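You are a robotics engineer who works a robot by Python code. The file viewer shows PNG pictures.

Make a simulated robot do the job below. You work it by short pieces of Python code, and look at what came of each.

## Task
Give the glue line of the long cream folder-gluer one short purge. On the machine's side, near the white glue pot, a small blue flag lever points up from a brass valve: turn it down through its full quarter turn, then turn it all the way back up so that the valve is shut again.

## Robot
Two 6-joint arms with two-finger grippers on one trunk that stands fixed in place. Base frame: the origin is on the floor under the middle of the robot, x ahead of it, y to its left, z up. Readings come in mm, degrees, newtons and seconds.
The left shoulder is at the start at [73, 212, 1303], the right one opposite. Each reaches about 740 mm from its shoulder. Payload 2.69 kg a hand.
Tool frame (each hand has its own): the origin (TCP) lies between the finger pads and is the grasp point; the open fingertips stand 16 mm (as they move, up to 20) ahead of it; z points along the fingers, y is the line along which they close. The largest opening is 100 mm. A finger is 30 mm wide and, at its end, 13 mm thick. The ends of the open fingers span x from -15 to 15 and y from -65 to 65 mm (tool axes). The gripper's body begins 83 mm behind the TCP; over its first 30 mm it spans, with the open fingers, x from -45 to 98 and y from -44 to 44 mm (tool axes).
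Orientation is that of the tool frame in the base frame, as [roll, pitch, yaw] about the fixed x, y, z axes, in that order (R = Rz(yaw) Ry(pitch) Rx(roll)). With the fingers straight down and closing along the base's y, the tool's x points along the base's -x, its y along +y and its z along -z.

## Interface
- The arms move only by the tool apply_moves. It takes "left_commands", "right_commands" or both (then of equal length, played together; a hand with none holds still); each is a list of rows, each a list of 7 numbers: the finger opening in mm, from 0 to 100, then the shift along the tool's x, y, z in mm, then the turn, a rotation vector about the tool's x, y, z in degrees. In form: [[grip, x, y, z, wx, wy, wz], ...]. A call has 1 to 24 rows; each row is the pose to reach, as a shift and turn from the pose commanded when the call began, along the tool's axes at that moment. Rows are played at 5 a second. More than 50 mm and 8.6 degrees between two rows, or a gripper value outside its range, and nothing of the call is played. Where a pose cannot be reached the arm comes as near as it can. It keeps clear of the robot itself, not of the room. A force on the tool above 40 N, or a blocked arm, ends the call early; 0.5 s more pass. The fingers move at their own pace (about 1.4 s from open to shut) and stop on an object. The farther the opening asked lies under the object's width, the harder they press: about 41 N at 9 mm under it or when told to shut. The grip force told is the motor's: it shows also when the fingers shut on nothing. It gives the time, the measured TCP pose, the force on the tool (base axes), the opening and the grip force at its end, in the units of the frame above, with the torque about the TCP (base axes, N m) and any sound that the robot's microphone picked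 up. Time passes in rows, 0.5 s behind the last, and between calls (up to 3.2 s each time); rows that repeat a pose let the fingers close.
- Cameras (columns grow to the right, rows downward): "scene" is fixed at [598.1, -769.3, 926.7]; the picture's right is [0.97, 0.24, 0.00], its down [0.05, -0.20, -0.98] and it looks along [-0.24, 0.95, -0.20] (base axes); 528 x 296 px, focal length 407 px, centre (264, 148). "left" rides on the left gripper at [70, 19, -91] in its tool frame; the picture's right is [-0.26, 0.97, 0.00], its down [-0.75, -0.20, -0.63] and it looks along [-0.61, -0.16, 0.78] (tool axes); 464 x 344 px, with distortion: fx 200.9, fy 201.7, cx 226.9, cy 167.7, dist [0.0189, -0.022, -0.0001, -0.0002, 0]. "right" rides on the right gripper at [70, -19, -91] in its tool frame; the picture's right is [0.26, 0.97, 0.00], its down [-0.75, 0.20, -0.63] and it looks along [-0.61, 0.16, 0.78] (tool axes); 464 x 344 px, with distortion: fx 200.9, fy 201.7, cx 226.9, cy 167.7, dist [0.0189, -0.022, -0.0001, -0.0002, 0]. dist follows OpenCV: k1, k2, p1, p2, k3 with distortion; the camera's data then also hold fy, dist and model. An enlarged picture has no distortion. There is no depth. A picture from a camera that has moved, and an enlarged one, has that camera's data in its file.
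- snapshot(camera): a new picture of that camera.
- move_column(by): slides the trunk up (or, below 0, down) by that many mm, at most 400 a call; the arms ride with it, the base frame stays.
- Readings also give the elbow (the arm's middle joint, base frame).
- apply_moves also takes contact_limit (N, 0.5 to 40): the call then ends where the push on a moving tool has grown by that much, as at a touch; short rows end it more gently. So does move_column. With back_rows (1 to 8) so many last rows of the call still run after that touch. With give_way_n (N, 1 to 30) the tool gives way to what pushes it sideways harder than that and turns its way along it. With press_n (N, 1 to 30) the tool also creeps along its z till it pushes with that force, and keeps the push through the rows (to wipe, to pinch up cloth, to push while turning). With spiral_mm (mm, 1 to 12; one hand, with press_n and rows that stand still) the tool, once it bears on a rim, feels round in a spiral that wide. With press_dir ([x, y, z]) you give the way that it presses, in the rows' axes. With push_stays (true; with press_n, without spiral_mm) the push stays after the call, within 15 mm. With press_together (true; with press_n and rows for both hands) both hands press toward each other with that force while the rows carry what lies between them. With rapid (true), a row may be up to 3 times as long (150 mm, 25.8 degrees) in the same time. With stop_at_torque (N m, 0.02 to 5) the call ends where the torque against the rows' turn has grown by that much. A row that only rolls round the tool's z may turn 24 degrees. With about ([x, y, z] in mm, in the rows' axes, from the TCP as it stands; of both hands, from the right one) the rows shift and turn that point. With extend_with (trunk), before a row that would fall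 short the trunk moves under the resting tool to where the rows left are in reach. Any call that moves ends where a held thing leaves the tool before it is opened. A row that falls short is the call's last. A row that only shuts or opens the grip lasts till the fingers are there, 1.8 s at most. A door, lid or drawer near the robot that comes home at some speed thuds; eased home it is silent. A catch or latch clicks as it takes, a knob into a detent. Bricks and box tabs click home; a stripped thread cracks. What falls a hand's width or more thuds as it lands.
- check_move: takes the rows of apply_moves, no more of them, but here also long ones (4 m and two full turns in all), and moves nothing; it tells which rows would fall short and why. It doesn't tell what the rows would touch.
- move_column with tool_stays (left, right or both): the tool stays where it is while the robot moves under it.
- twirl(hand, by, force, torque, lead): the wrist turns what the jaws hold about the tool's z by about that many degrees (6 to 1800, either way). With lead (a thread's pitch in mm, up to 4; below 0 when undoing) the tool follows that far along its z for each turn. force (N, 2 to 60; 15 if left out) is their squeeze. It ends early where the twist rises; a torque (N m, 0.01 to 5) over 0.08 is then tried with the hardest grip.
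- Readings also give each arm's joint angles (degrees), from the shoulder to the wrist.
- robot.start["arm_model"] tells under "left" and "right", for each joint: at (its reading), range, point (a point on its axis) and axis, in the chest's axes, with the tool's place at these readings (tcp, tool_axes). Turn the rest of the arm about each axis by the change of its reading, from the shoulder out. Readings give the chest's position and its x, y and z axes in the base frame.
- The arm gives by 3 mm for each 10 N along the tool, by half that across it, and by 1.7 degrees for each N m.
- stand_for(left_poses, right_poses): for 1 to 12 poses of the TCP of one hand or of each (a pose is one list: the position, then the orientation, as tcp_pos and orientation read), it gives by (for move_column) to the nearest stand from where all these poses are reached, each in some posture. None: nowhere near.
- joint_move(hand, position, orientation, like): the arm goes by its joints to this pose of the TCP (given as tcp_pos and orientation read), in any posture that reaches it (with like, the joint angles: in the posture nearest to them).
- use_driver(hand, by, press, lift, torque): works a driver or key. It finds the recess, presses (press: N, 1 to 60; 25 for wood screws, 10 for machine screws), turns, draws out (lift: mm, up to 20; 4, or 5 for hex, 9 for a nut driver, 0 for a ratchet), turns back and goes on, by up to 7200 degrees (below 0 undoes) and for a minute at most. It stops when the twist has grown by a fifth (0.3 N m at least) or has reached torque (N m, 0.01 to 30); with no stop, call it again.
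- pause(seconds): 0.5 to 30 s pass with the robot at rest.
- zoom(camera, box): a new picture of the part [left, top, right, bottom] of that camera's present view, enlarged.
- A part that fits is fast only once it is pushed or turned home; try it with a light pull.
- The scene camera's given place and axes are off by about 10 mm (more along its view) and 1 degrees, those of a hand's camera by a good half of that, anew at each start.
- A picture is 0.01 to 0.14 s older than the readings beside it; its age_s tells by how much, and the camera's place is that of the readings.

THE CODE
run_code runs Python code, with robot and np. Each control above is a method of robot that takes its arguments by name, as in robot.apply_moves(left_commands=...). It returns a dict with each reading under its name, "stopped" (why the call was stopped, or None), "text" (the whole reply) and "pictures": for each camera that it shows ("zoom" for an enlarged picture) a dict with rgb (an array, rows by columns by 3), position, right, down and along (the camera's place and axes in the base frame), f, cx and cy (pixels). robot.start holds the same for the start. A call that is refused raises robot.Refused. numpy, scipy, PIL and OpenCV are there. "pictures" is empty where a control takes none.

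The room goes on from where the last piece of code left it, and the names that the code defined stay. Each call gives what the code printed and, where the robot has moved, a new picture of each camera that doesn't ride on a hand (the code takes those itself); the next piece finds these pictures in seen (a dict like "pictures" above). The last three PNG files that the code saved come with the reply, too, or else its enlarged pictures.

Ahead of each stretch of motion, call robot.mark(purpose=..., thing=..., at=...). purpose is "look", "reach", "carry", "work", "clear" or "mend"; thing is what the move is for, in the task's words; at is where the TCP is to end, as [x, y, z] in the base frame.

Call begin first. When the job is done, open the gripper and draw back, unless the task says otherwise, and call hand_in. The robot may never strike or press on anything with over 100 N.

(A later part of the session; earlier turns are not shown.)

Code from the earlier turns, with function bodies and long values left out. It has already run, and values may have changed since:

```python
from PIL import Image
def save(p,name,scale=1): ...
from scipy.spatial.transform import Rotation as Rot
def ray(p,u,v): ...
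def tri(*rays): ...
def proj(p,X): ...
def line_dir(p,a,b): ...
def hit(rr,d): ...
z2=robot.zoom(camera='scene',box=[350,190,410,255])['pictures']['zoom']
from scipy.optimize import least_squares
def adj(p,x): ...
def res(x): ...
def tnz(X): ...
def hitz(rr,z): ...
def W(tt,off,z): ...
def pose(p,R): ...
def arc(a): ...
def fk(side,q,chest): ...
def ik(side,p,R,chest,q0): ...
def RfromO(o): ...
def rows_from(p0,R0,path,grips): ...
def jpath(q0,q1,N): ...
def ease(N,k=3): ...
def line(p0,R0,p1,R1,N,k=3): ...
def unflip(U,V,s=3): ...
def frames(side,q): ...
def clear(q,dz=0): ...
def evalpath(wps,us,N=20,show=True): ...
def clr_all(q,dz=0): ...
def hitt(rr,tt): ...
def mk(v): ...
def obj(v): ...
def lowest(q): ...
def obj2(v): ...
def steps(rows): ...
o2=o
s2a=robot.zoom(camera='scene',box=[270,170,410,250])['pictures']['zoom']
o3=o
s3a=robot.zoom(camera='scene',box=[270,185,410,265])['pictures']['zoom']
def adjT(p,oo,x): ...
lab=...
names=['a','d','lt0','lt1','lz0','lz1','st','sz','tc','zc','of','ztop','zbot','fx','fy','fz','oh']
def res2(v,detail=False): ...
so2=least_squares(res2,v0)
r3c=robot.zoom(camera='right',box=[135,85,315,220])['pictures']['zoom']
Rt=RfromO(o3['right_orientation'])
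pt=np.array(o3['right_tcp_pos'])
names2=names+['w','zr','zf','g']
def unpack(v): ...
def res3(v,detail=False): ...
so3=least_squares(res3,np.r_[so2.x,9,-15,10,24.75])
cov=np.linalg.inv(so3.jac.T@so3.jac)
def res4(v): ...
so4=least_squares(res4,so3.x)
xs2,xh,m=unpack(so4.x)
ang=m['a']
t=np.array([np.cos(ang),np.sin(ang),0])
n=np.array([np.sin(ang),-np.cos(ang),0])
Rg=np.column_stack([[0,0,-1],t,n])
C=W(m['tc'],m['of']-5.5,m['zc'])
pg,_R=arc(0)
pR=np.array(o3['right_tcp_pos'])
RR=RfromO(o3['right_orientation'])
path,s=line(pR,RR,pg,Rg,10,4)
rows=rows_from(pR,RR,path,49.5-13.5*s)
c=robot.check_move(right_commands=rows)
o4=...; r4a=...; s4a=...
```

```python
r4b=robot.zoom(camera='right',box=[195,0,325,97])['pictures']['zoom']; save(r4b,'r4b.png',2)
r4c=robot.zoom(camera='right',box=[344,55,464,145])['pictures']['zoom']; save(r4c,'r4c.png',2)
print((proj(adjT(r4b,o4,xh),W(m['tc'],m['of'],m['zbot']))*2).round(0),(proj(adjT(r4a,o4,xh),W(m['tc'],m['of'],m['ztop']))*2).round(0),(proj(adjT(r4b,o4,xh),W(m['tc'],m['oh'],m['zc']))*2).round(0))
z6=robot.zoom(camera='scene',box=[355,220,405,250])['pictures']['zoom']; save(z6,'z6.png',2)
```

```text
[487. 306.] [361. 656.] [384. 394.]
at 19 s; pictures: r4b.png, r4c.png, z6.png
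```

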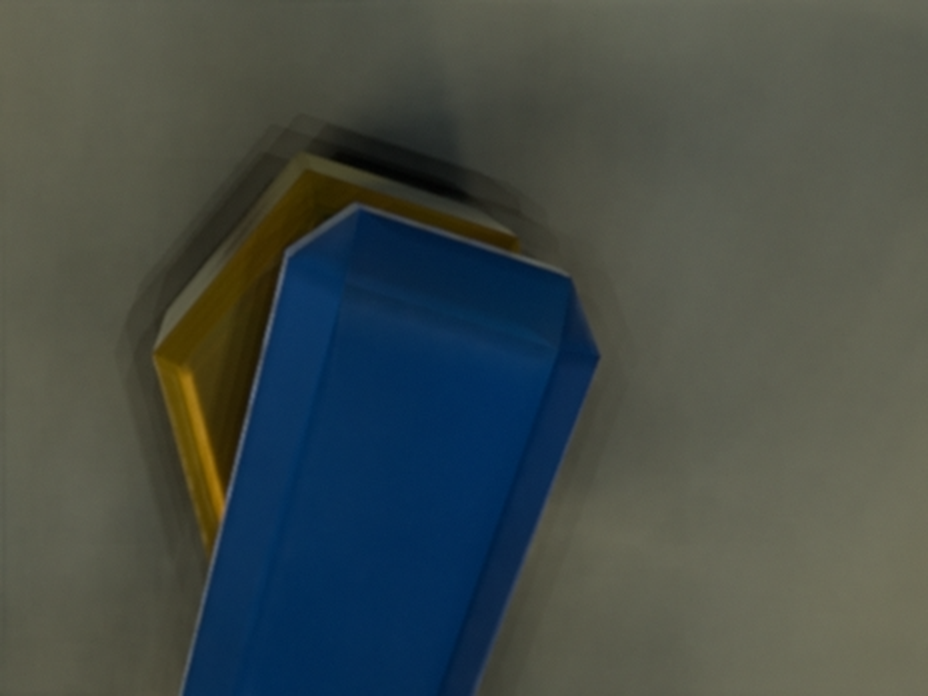

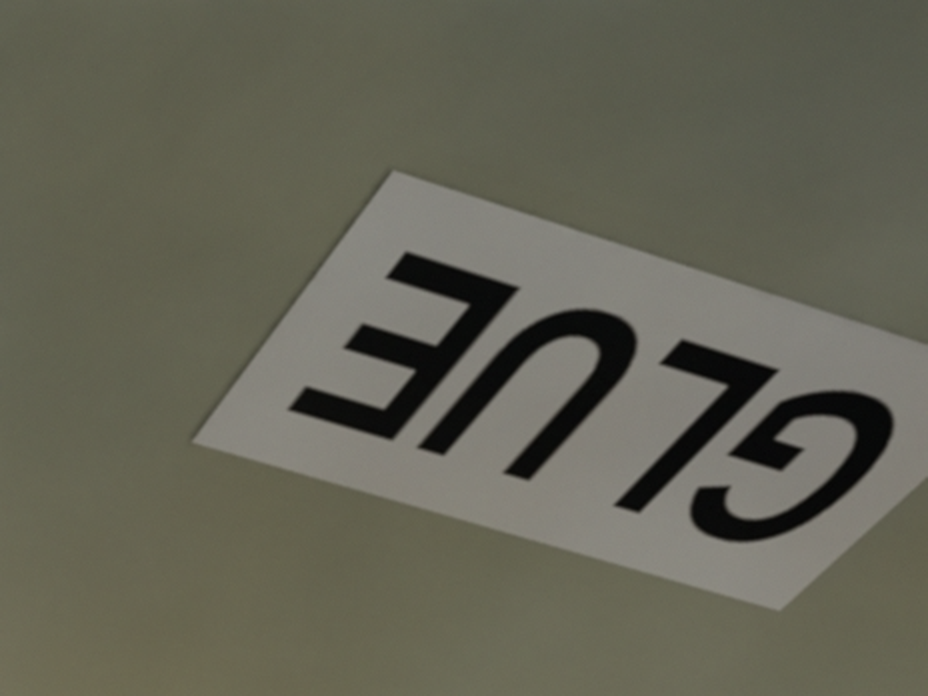

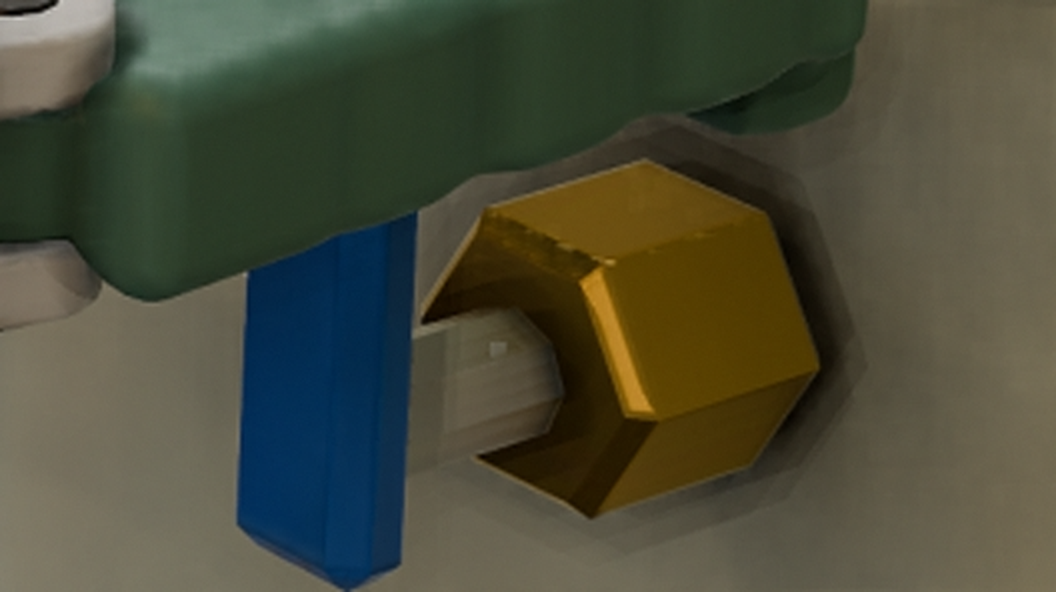

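```python
lab['TL'].append((r4c,o4,(780,611))); lab['TR'].append((r4c,o4,(191,441))); lab['BR'].append((r4c,o4,(394,169)))
names2=names+['w','zr','zf','g','rh','oh2']
def res5(v,detail=False):
    out=res3(v,detail); out[-1]*=0.2; out=list(out); xs_,xh,m=unpack(v)
    tt=np.array([np.cos(m['a']),np.sin(m['a']),0]); nn=np.array([np.sin(m['a']),-np.cos(m['a']),0])
    Wm=lambda a_,b_,c_: tt*a_+nn*(m['d']-b_)+np.array([0,0,c_])
    def ob(X,p,oo,uv,sg,nm):
        e=proj(adj(p,xs_) if oo is None else adjT(p,oo,xh),X)*2-np.array(uv)
        if detail: print(nm,e.round(1))
        out.extend(e/sg)
    T=lambda Xt: np.array(o4['right_tcp_pos'])+RfromO(o4['right_orientation'])@np.array(Xt)
    ob(Wm(m['tc'],m['of'],m['ztop']),r4a,o4,(348,679),3,'top4'); ob(Wm(m['tc'],m['of'],m['zbot']),r4b,o4,(452,314),4,'bot4')
    H=lambda k: Wm(m['tc']+m['rh']*np.cos(np.radians(60*k)),m['oh2'],m['zc']+m['rh']*np.sin(np.radians(60*k)))
    for k,uv in enumerate([(420,320),(487,208),(609,262),(657,420),(594,519),(475,457)]): ob(H(k),z6,None,uv,5,'hexs')
    for k,uv in [(3,(154,353)),(4,(303,168)),(5,(517,243))]: ob(H(k),r4b,o4,uv,5,'hexr')
    w,g,zr,zf=m['w'],m['g']-(49.5-35.7)/2,m['zr']+0.5,m['zf']+0.5
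    for Xt,uv in [((w,-g,zr),(191,507)),((-w,-g,zr),(178,636)),((w,g,zr),(605,592)),((w,-g,zf),(262,366)),((w,g,zf),(556,432))]: ob(T(Xt),r4a,o4,uv,4,'pad4')
    for Xt,uv in [((-w,g,zr),(440,153)),((w,g,zr),(438,254)),((-w,-g,zr),(607,231))]: ob(T(Xt),s4a,None,uv,3,'pad4s')
    return np.array(out)
so5=least_squares(res5,np.r_[so4.x,16,24],loss='soft_l1'); xs2,xh,m=unpack(so5.x); print(so5.cost,xs2.round(2),xh.round(2),{k:round(float(x_),1) for k,x_ in m.items()},np.degrees(m['a']))
_=res5(so5.x,True)
ang=m['a']; d0=m['d']
t=np.array([np.cos(ang),np.sin(ang),0]); n=np.array([np.sin(ang),-np.cos(ang),0])
Rg=np.column_stack([[0,0,-1],t,n])
C=W(m['tc'],m['of']-5,m['zc'])
p4=np.array(o4['right_tcp_pos']);R4=RfromO(o4['right_orientation'])
print('axis pt',C,'in tool',R4.T@(C-p4),'rot err',np.degrees(Rot.from_matrix(R4.T@Rg).as_rotvec()))
```

```text
80.18427442451559 [ -6.28 -12.64  -2.62  -0.38   0.93   0.15] [ 1.1   4.5   1.61  0.42 -0.07  0.1 ] {'a': 2.4, 'd': 402.1, 'lt0': -332.2, 'lt1': -403.2, 'lz0': 606.1, 'lz1': 631.7, 'st': -297.4, 'sz': 519.0, 'tc': -500.1, 'zc': 618.9, 'of': 54.1, 'ztop': 699.7, 'zbot': 609.1, 'fx': 16.3, 'fy': 35.2, 'fz': 12.1, 'oh': 25.6, 'w': 10.2, 'zr': -21.1, 'zf': 9.9, 'g': 28.1, 'rh': 14.1, 'oh2': 24.0} 134.83573736866379
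TL [-1.3  1. ]
TL [ 2.8 -0.2]
TL [ 3.2 -3.5]
TL [-2.3  6.7]
TL [-6.9 -2.4]
TR [-1.1  0.8]
TR [-0.5 -0.2]
TR [ 3.5 -2.1]
TR [-1.4  8.7]
TR [-0.1  0.7]
BR [-1.3  1.6]
BR [-0.5 -0.1]
BR [-0.9  7.2]
BR [-1.1  0.3]
BL [-0.5  2. ]
BL [ 0.6 -1.4]
BL [ 5.9 -6.3]
BL [-0.5  6.6]
screw [0.4 0.9]
screw [0.9 0.8]
top [-6.9 -3.3]
top [-5.  11.2]
top [-1.7 -3.8]
bot [-4.3  8.9]
bot [-1.   2.3]
hex [-0.5 -4.8]
hex [-4.9  9.1]
hexback [ 19.8 -11.8]
fing [1.3 2.2]
fing [-0.8  0.9]
known [10.6  7.2]
known [-8.6  4.4]
known [-2.2  7.1]
pad [-1.5 -1. ]
pad [-3.2  1.3]
pad [1.3 7. ]
pad [0.8 1.5]
pad [-1.7 -0.1]
pad [-1.3  3.8]
pad [0.1 1.9]
pad [ 1.  -0.1]
pad [4.1 2.7]
pad [-2.6 -5.4]
pad [-1.8 -4.2]
pad [-0.5 -3.5]
top4 [-0.4 -6.3]
bot4 [ 2.2 -0.4]
hexs [  2.9 -11.2]
hexs [-0.8  1. ]
hexs [-3.5  1.4]
hexs [3.4 1.5]
hexs [-0.4  2. ]
hexs [0.4 5.7]
hexr [2.5 0. ]
hexr [5.5 2.9]
hexr [ 1.  -4.2]
pad4 [33.9 -0.2]
pad4 [28.4 -5. ]
pad4 [-9.9 -9.8]
pad4 [ 8.  -5.1]
pad4 [ 8.5 -2.8]
pad4s [6.8 4.5]
pad4s [ 5.2 -1.8]
pad4s [-7.4 -9.9]
axis pt [ 602.92932865 -105.74648439  618.93582819] in tool [54.98256542 -1.76467006 -4.95229461] rot err [-0.23573641 -0.29340738 -0.27186823]
at 19 s; pictures: none, as the robot has not moved
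```

```python
# direct check of centring: lever mid-line against the two pads' front corners, in the hand camera
cm=adjT(r4a,o4,xh)
def toolhit(p,uv,ax,val):
    o_,v=ray(p,uv[0]/2,uv[1]/2); o_=R4.T@(o_-p4); v=R4.T@v; return o_+v*(val-o_[ax])/v[ax]
for uv in [(262,366),(556,432),(191,507),(605,592)]: print('pad',toolhit(cm,uv,0,10.2).round(1))
print('lever top',toolhit(cm,(348,679),2,-10).round(1),'bot',toolhit(adjT(r4b,o4,xh),(452,314),2,-10).round(1))
for uv in [(295,655),(402,672),(449,0),(650,0)]: print('edge',toolhit(cm,uv,2,-8).round(1))
robot.mark(purpose='reach',thing='blue flag lever',at=[float(v) for v in p4+R4@[0,-1.5,0]])
GR=9.0
o=robot.apply_moves(right_commands=[[GR,0,-1.5,0,0,0,0]]*5); print(o['text']); o5=o
```

```text
pad [ 10.2 -22.    8.7]
pad [10.2 19.8  9.1]
pad [ 10.2 -24.6 -21.7]
pad [ 10.2  22.2 -21.9]
lever top [-27.6  -1.  -10. ] bot [ 64.8  -1.9 -10. ]
edge [-26.8  -9.3  -8. ]
edge [-26.3   6.8  -8. ]
edge [ 60.3 -10.3  -8. ]
edge [64.7  6.2 -8. ]
t: 20.1
left_tcp_pos: [173.6, -22.8, 507.0]
left_orientation: [-80.0, 0.1, 168.8]
left_ft_force: [0.4, 0.0, -0.2]
left_mean force: [-0.14, -0.01, 0.07]
left_wrist_torque: [0.01, 0.01, -0.03]
left_grip_width: 100.0
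left_finger_force: 0.0
left_joint angles: [-18.6, -9.6, 0.0, 92.6, 86.9, -109.0, -12.9]
left_elbow: [8.2, 162.0, 614.1]
right_tcp_pos: [606.3, -102.3, 673.5]
right_orientation: [138.1, 89.6, -177.4]
right_ft_force: [-0.4, 0.5, -0.1]
right_mean force: [0.14, -0.06, 0.3]
right_wrist_torque: [0.01, -0.02, 0.0]
right_grip_width: 9.8
right_finger_force: 0.1
right_joint angles: [22.6, 8.7, 0.0, 94.4, 69.6, -43.9, -50.4]
right_elbow: [212.2, -246.5, 640.2]
right joints allow a turn about the tool's z of: [220.0, -120.0]
trunk travel left (down, up): [-450.0, 490.0]
chest position: [-0.2, -0.6, 893.1]
chest axes: [[1.0, 0.0, -0.0001], [0.0, 1.0, 0.0001], [0.0001, -0.0001, 1.0]]
at 20 s; pictures: scene
```

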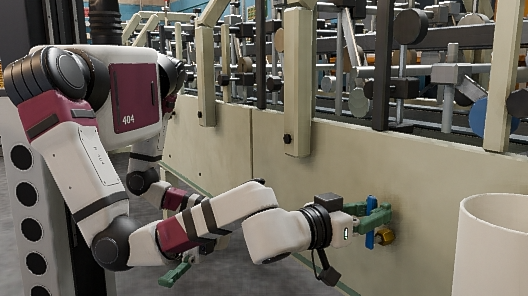

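```python
rs=robot.zoom(camera='right',box=[155,70,315,220]); r5a=rs['pictures']['zoom']; save(r5a,'r5a.png',2); print(rs['text'])
s5a=robot.zoom(camera='scene',box=[335,188,410,252])['pictures']['zoom']; save(s5a,'s5a.png',2)
```

```text
2.33 times; it has an f, cx and cy of its own
at 20 s; pictures: r5a.png, s5a.png
```

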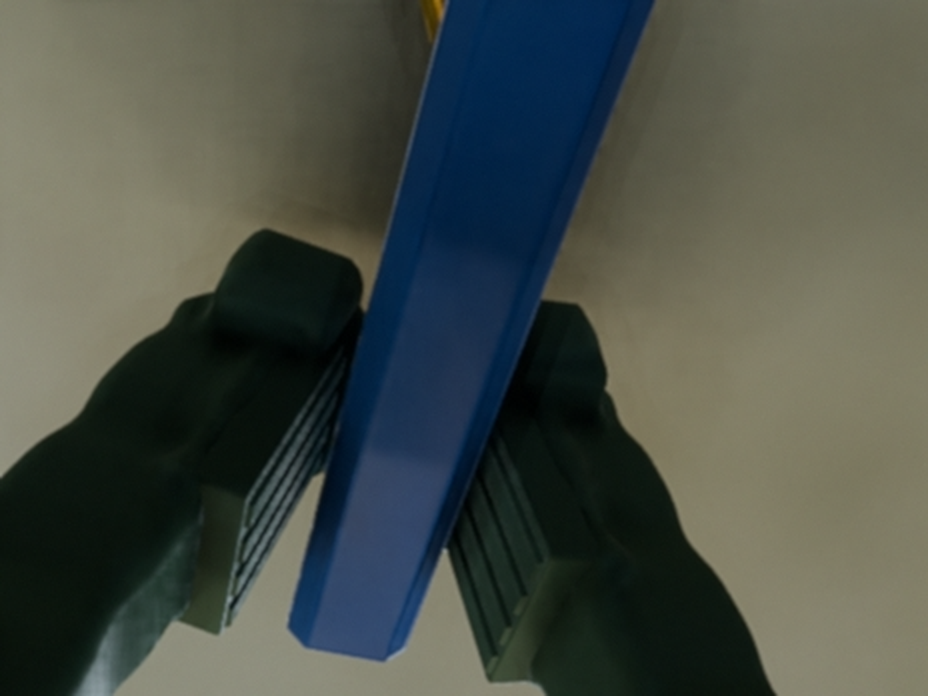

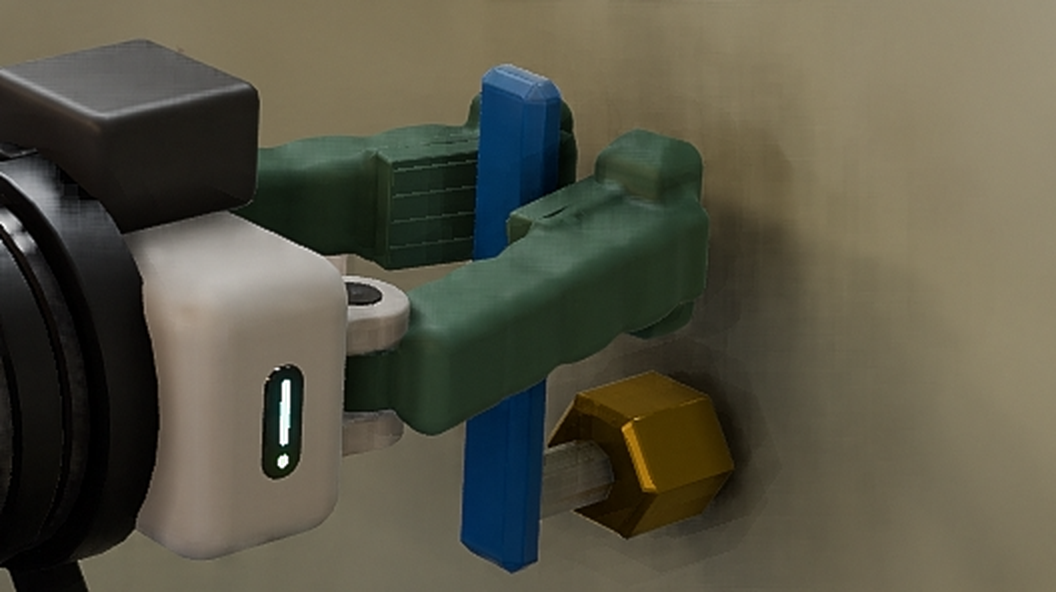

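```python
p4=np.array(o5['right_tcp_pos']);R4=RfromO(o5['right_orientation'])
cm=adjT(r5a,o5,xh)
for uv in [(247,497),(341,346),(547,559),(497,432)]: print('pad',toolhit(cm,uv,0,10.2).round(1))
for uv in [(288,627),(406,645),(449,0),(655,0)]: print('edge',toolhit(cm,uv,2,-8).round(1))
GR=1.5
o=robot.apply_moves(right_commands=[[GR,0,0,0,0,0,0]]*2); 
def brief(o): print({k:o.get(k) for k in ('t','stopped','right_tcp_pos','right_orientation','right_ft_force','right_mean force','right_wrist_torque','right_grip_width','right_finger_force')}, [ln for ln in o['text'].split('\n') if 'sound' in ln or 'heard' in ln])
brief(o); o6=o
r6a=robot.zoom(camera='right',box=[155,70,315,220])['pictures']['zoom']; save(r6a,'r6a.png',2)
```

```text
pad [ 10.2 -16.1 -24.2]
pad [10.2 -9.5  4.6]
pad [ 10.2  13.4 -24.6]
pad [10.2  9.3 -5.7]
edge [-26.2  -8.1  -8. ]
edge [-25.7   7.7  -8. ]
edge [52.6 -8.3 -8. ]
edge [56.9  7.7 -8. ]
{'t': 21.5, 'stopped': None, 'right_tcp_pos': [605.5, -101.5, 673.6], 'right_orientation': [122.6, 89.3, 167.0], 'right_ft_force': [-0.6, 2.3, 0.1], 'right_mean force': [-0.66, 1.0, 0.25], 'right_wrist_torque': [0.09, 0.1, -0.07], 'right_grip_width': 5.6, 'right_finger_force': 40.5} []
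at 22 s; pictures: scene, r6a.png
```

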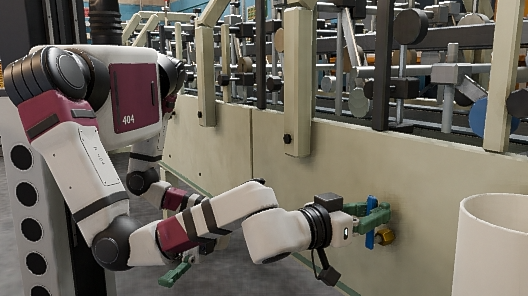

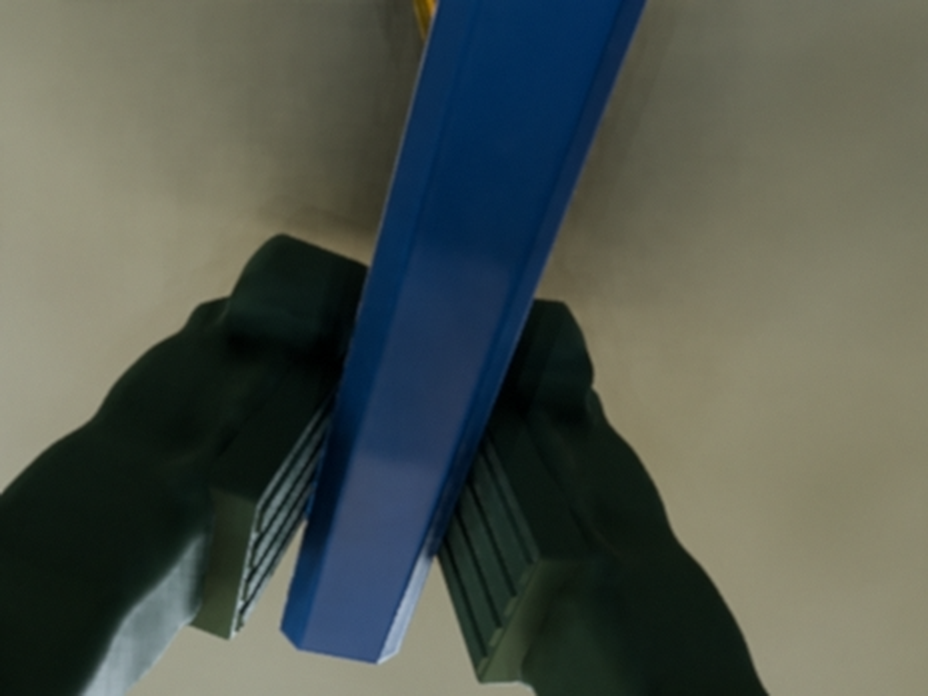

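```python
p6=np.array(o6['right_tcp_pos']);R6=RfromO(o6['right_orientation'])
Cx=C+t*((p6-C)@t-0.3); print('axis in tool',R6.T@(Cx-p6),R6.T@n)
def apose(a):
    Q=Rot.from_rotvec(n*np.radians(a)).as_matrix(); return Cx+Q@(p6-Cx),Q@R6
def state(o):
    p=np.array(o['right_tcp_pos']);R=RfromO(o['right_orientation'])
    F=np.array(o.get('right_mean force') or o['right_ft_force']); M=np.array(o['right_wrist_torque'])
    a=np.degrees(Rot.from_matrix(R@R6.T).as_rotvec()@n)
    d=p-Cx; ap=np.degrees(np.arctan2(-d@t,d[2]))
    tau=(np.cross(d,F)/1000+M)@n
    print('t',o['t'],'stopped',o['stopped'],'| roll %.1f pos-angle %.1f radius %.1f tau %.2f'%(a,ap,np.hypot(d@t,d[2]),tau),'Ftool',(R.T@F).round(1),'Mtool',(R.T@M).round(2),'grip',o['right_grip_width'],o['right_finger_force'])
    return a,ap,tau
state(o6)
for sg in (-1,1): print(robot.check_move(right_commands=rows_from(p6,R6,[apose(sg*a) for a in (30,60,95)],GR))['text'])
robot.mark(purpose='work',thing='blue flag lever: turn it down',at=[float(v) for v in apose(-90)[0]])
o=robot.apply_moves(right_commands=rows_from(p6,R6,[apose(-a) for a in (1,2,3,4)],GR),contact_limit=12); print(o['text']); state(o); o7=o
s7=robot.zoom(camera='scene',box=[335,188,410,252])['pictures']['zoom']; save(s7,'s7.png',2)
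r7a=robot.zoom(camera='right',box=[155,70,315,220])['pictures']['zoom']; save(r7a,'r7a.png',2)
```

```text
axis in tool [54.68831819 -0.89938693 -4.45471781] [-0.0065037   0.00763845  0.99994968]
t 21.5 stopped None | roll 0.0 pos-angle -0.3 radius 54.7 tau 0.07 Ftool [-0.2  1.2  0.2] Mtool [0.07 0.01 0.13] grip 5.6 40.5
every row is in reach
every row is in reach
t: 22.7
left_tcp_pos: [175.0, -24.6, 506.3]
left_orientation: [-80.0, 0.0, 168.8]
left_ft_force: [0.7, 0.6, -0.1]
left_wrist_torque: [-0.01, -0.02, -0.02]
left_grip_width: 100.0
left_finger_force: 0.0
left_joint angles: [-18.6, -9.6, 0.0, 92.6, 86.9, -109.0, -12.9]
left_elbow: [8.2, 162.0, 614.1]
right_tcp_pos: [605.2, -101.0, 673.5]
right_orientation: [-93.2, 88.5, -48.7]
right_ft_force: [5.1, -3.5, 2.8]
right_wrist_torque: [0.95, 0.89, -0.02]
right_grip_width: 6.2
right_finger_force: 41.5
right_joint angles: [22.5, 8.4, 0.0, 94.6, 69.5, -43.9, -52.3]
right_elbow: [209.4, -242.7, 639.3]
right joints allow a turn about the tool's z of: [220.0, -110.0]
trunk travel left (down, up): [-450.0, 490.0]
chest position: [0.5, -0.6, 892.6]
chest axes: [[1.0, -0.0009, -0.001], [0.0009, 1.0, 0.0009], [0.001, -0.0009, 1.0]]
t 22.7 stopped None | roll -2.1 pos-angle -0.9 radius 54.6 tau 1.64 Ftool [-2.6 -6.1  1.2] Mtool [ 0.02 -0.03  1.3 ] grip 6.2 41.5
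at 23 s; pictures: scene, s7.png, r7a.png
```

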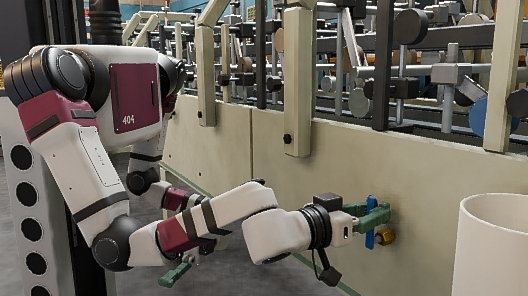

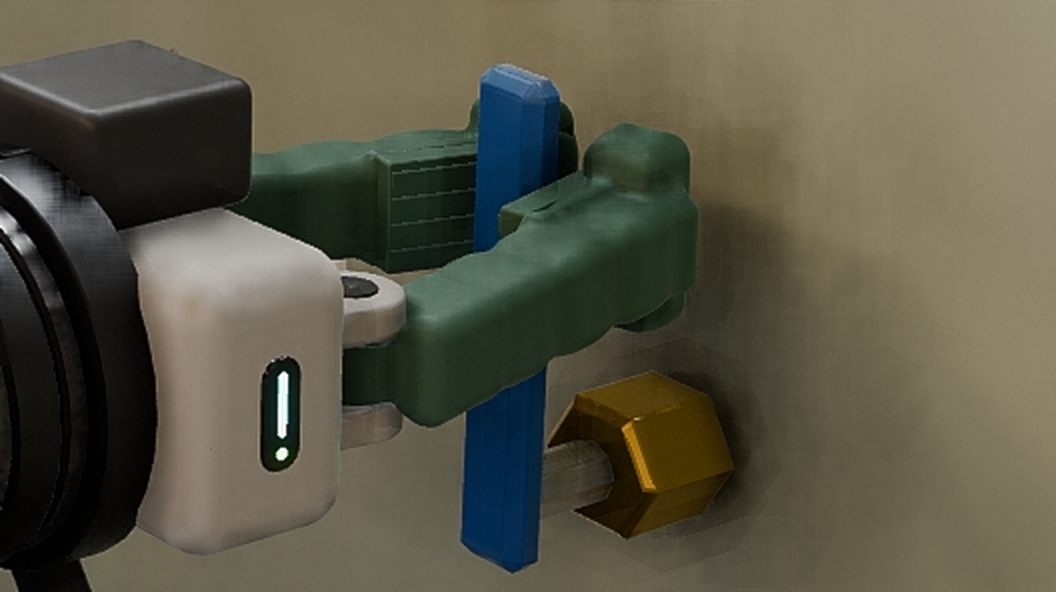

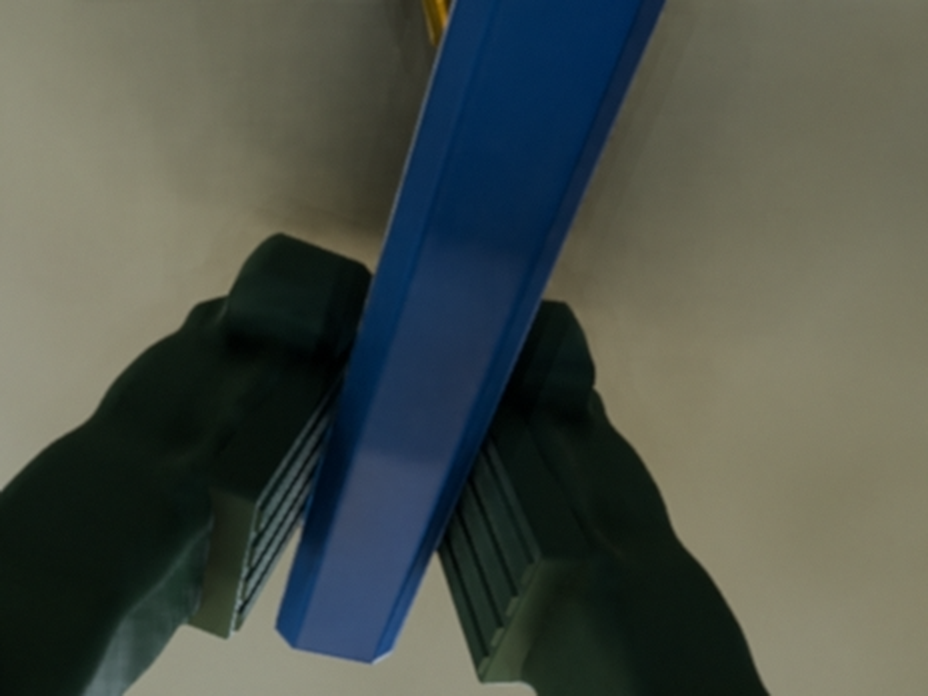

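```python
acmd=-4.
def turn(angs,**kw):
    global acmd
    o=robot.apply_moves(right_commands=rows_from(*apose(acmd),[apose(a) for a in angs],GR),**kw)
    acmd=angs[-1]; 
    ex=[ln for ln in o['text'].split('\n') if not ln.startswith(('left_','right_','t:','chest','trunk','right joints','left joints'))]
    if ex: print(ex)
    return o,state(o)
robot.mark(purpose='work',thing='blue flag lever: turn it down',at=[float(v) for v in apose(90)[0]])
o,(a_,ap_,tau)=turn([-2,0.5,3,5.5])
if o['stopped'] is None and ap_>2.5 and abs(tau)<1.3:
    o,(a_,ap_,tau)=turn([9,14,20,27,34,41,48,55,62,69,75,80,84,87,89,90.5,91.5])
    o8=o
s8=robot.zoom(camera='scene',box=[335,195,435,270])['pictures']['zoom']; save(s8,'s8.png',2)
r8=robot.snapshot(camera='right')['pictures']['right']; save(r8,'r8.png',2)
```

```text
t 23.8 stopped None | roll 4.8 pos-angle 5.8 radius 54.3 tau -0.15 Ftool [-0.3  2.5  2.2] Mtool [-0.02  0.   -0.01] grip 5.7 40.6
t 27.6 stopped None | roll 89.6 pos-angle 89.5 radius 52.9 tau -0.65 Ftool [4.7 1.1 1.7] Mtool [ 0.01  0.11 -0.59] grip 5.7 40.9
at 28 s; pictures: scene, s8.png, r8.png
```

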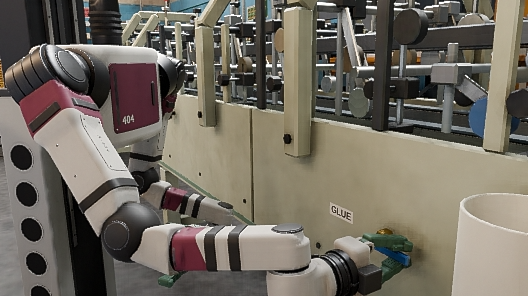

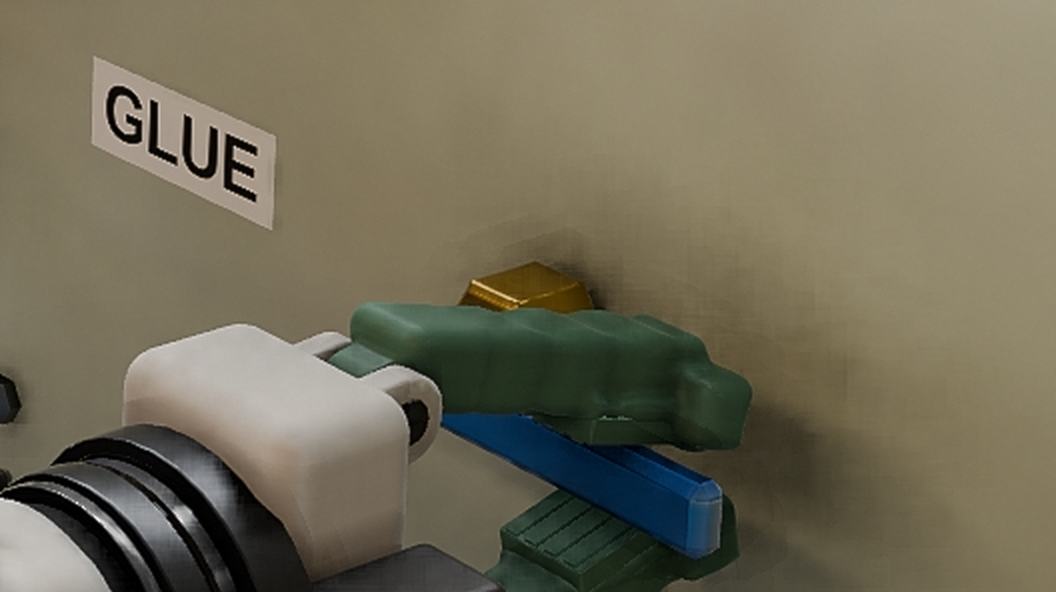

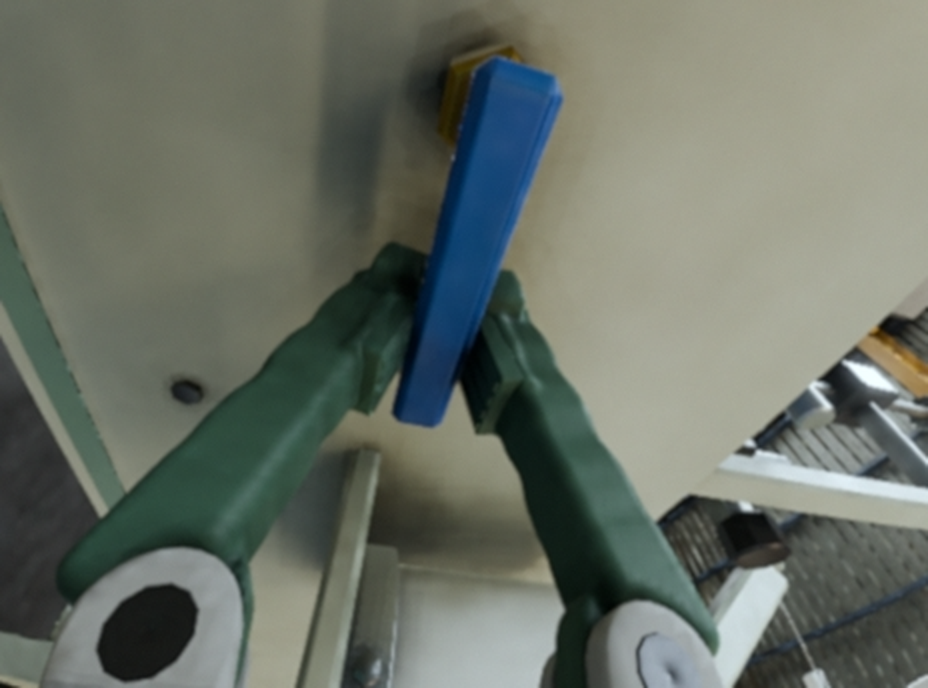

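```python
def levang(p,uv,off):
    X=hit(ray(p,uv[0]/2,uv[1]/2),d0-off); d=X-C; return np.degrees(np.arctan2(-d@t,d[2])),np.hypot(d@t,d[2])
print('scene tip',levang(adj(s8,xs2),(688,526),m['of']))
cm=adjT(r8,o8,xh)
A_=hit(ray(cm,417/2,421/2),d0-m['of']); B_=hit(ray(cm,521/2,88/2),d0-m['of']); d=A_-B_
ah=np.degrees(np.arctan2(-d@t,d[2])); print('hand cam',ah)
if ah<88:
    o,(a_,ap_,tau)=turn([92.5,93])
robot.mark(purpose='work',thing='blue flag lever: turn it back up until shut',at=[float(v) for v in apose(0)[0]])
o,(a_,ap_,tau)=turn([89.5,86,81,75,68,61,54,47,40,33,26,19,13,8,4,1.5,0,-1,-1.7]); o9=o
s9=robot.zoom(camera='scene',box=[335,188,410,252])['pictures']['zoom']; save(s9,'s9.png',2)
r9a=robot.zoom(camera='right',box=[155,70,315,220])['pictures']['zoom']; save(r9a,'r9a.png',2)
```

```text
scene tip (np.float64(90.52264414639333), np.float64(79.79612774856433))
hand cam 89.95761260844851
t 31.6 stopped None | roll -0.6 pos-angle -0.3 radius 56.0 tau 0.68 Ftool [-3.4 -2.   4.2] Mtool [-0.06 -0.11  0.57] grip 5.5 40.2
at 32 s; pictures: scene, s9.png, r9a.png
```

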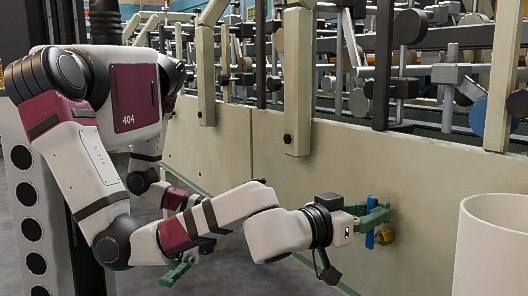

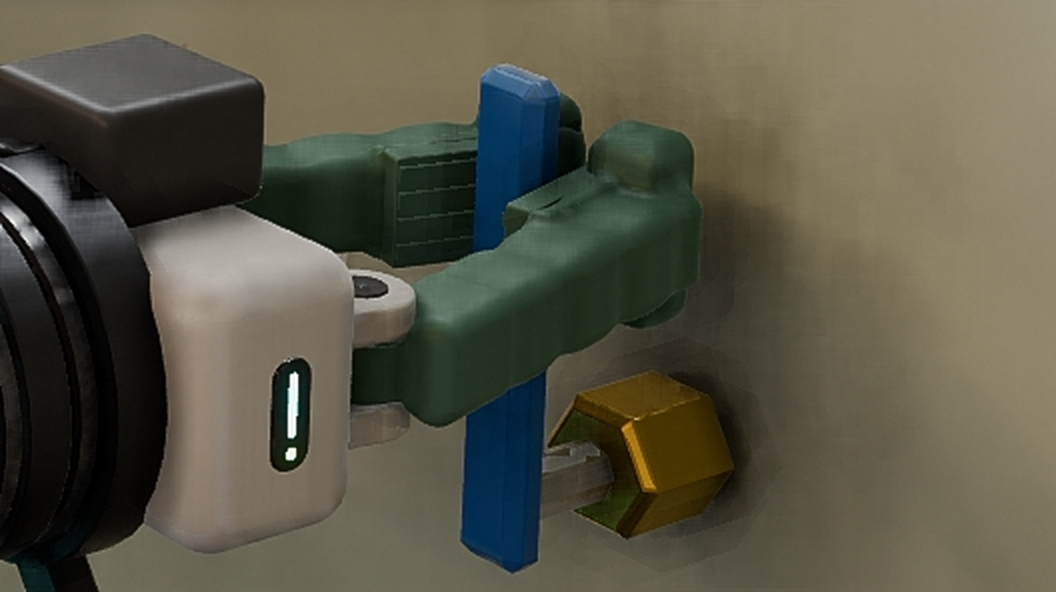

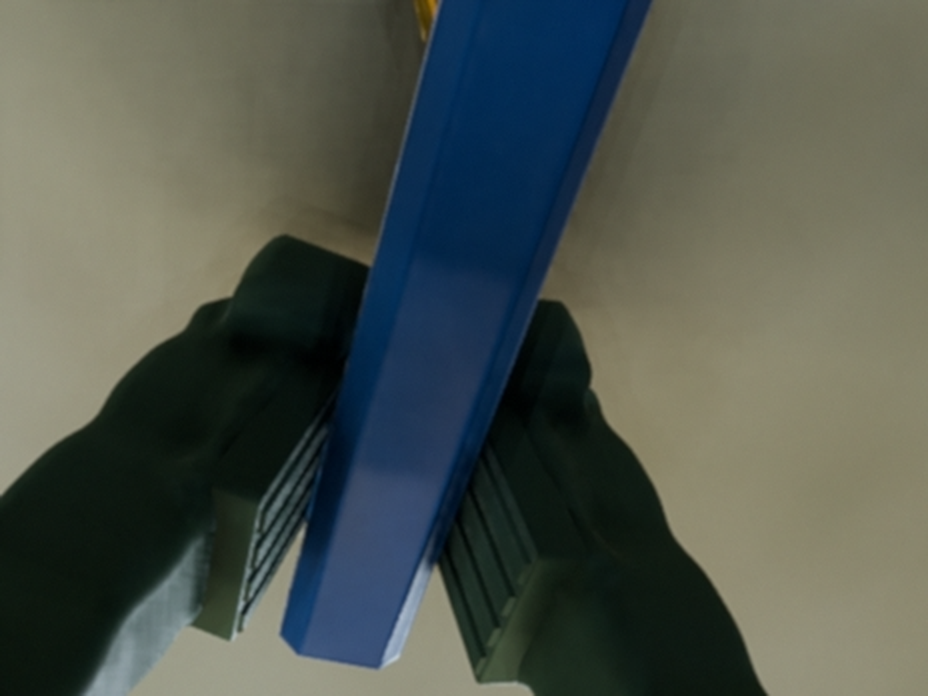

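```python
pc,Rc=apose(acmd); pe=pc-n*120
path,s=line(pc,Rc,pe,Rc,8,3)
rows=[[36,0,0,0,0,0,0]]+rows_from(pc,Rc,path,np.minimum(100,50+80*s))
c=robot.check_move(right_commands=rows); print(c['text'],steps(rows))
if c['text'].startswith('every row'):
    robot.mark(purpose='clear',thing='blue flag lever',at=[float(v) for v in pe])
    o=robot.apply_moves(right_commands=rows); print(o['text']); o10=o
    zf=robot.zoom(camera='scene',box=[350,190,410,255])['pictures']['zoom']; save(zf,'zf.png',2)
    def blue(p):
        a=p['rgb'].astype(int); mk_=(a[...,2]>a[...,0]+40); ys,xs_=np.nonzero(mk_); k=(ys>50)&(ys<130)
        return np.polyfit(ys[k],xs_[k],1), ys.min(), ys.max()
    print('start',blue(z2),'end',blue(zf))
    rf=robot.snapshot(camera='right')['pictures']['right']
    Image.fromarray(rf['rgb'][::-1,::-1]).resize((928,688),Image.LANCZOS).save('rf.png')
```

```text
every row is in reach (np.float64(20.000000000000036), np.float64(4.67561456367182e-15))
t: 34.6
left_tcp_pos: [173.9, -23.4, 506.5]
left_orientation: [-80.0, 0.1, 168.8]
left_ft_force: [0.0, 0.4, 0.1]
left_wrist_torque: [0.01, -0.02, 0.02]
left_grip_width: 100.0
left_finger_force: 0.2
left_joint angles: [-18.6, -9.6, 0.0, 92.6, 86.9, -109.0, -12.9]
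left_elbow: [8.2, 162.0, 614.1]
right_tcp_pos: [519.4, -186.2, 672.7]
right_orientation: [-100.9, 88.3, -56.5]
right_ft_force: [0.0, 0.2, 0.1]
right_wrist_torque: [-0.01, -0.02, 0.02]
right_grip_width: 99.7
right_finger_force: 0.2
right_joint angles: [5.4, 25.9, 0.0, 112.7, 84.1, -40.3, -49.6]
right_elbow: [124.5, -337.9, 641.0]
right joints allow a turn about the tool's z of: [220.0, -120.0]
trunk travel left (down, up): [-450.0, 490.0]
chest position: [-0.1, -0.9, 892.1]
chest axes: [[1.0, -0.0001, 0.0], [0.0001, 1.0, 0.0001], [0.0, -0.0001, 1.0]]
start (array([ -0.04528524, 226.63889578]), np.int64(24), np.int64(271)) end (array([ -0.04550603, 226.70308527]), np.int64(24), np.int64(271))
at 35 s; pictures: scene, zf.png, rf.png
```

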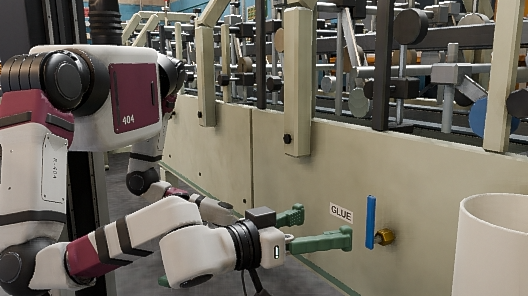

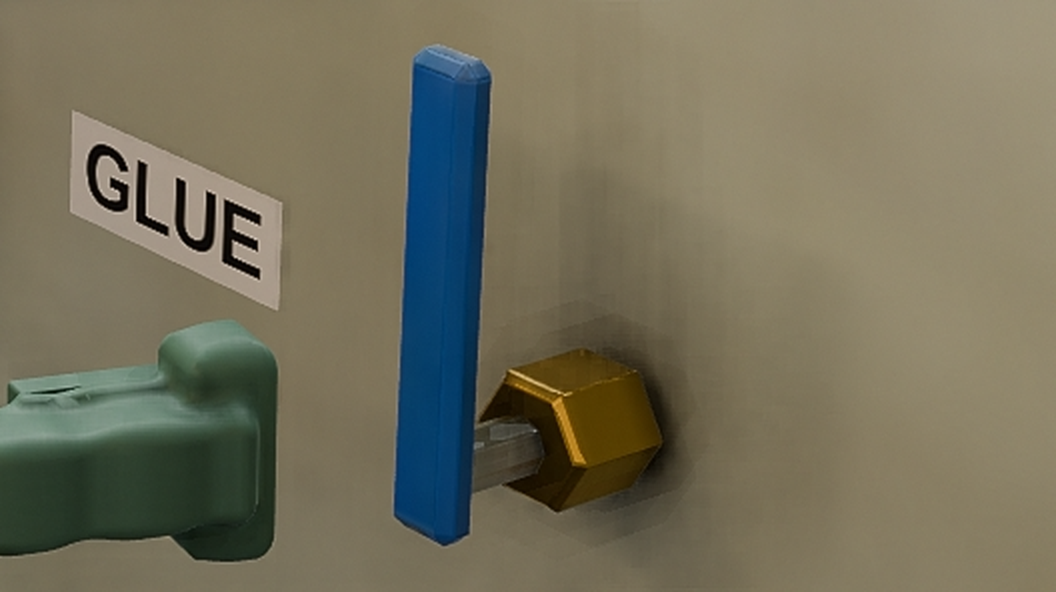

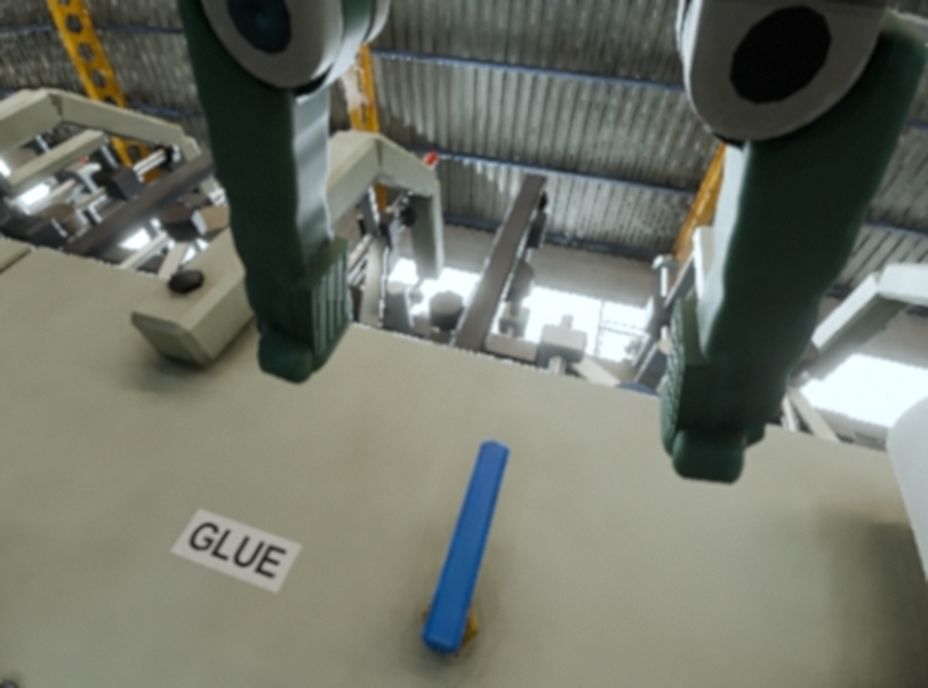

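Request:
hand_in()

```text
Handed in.
```

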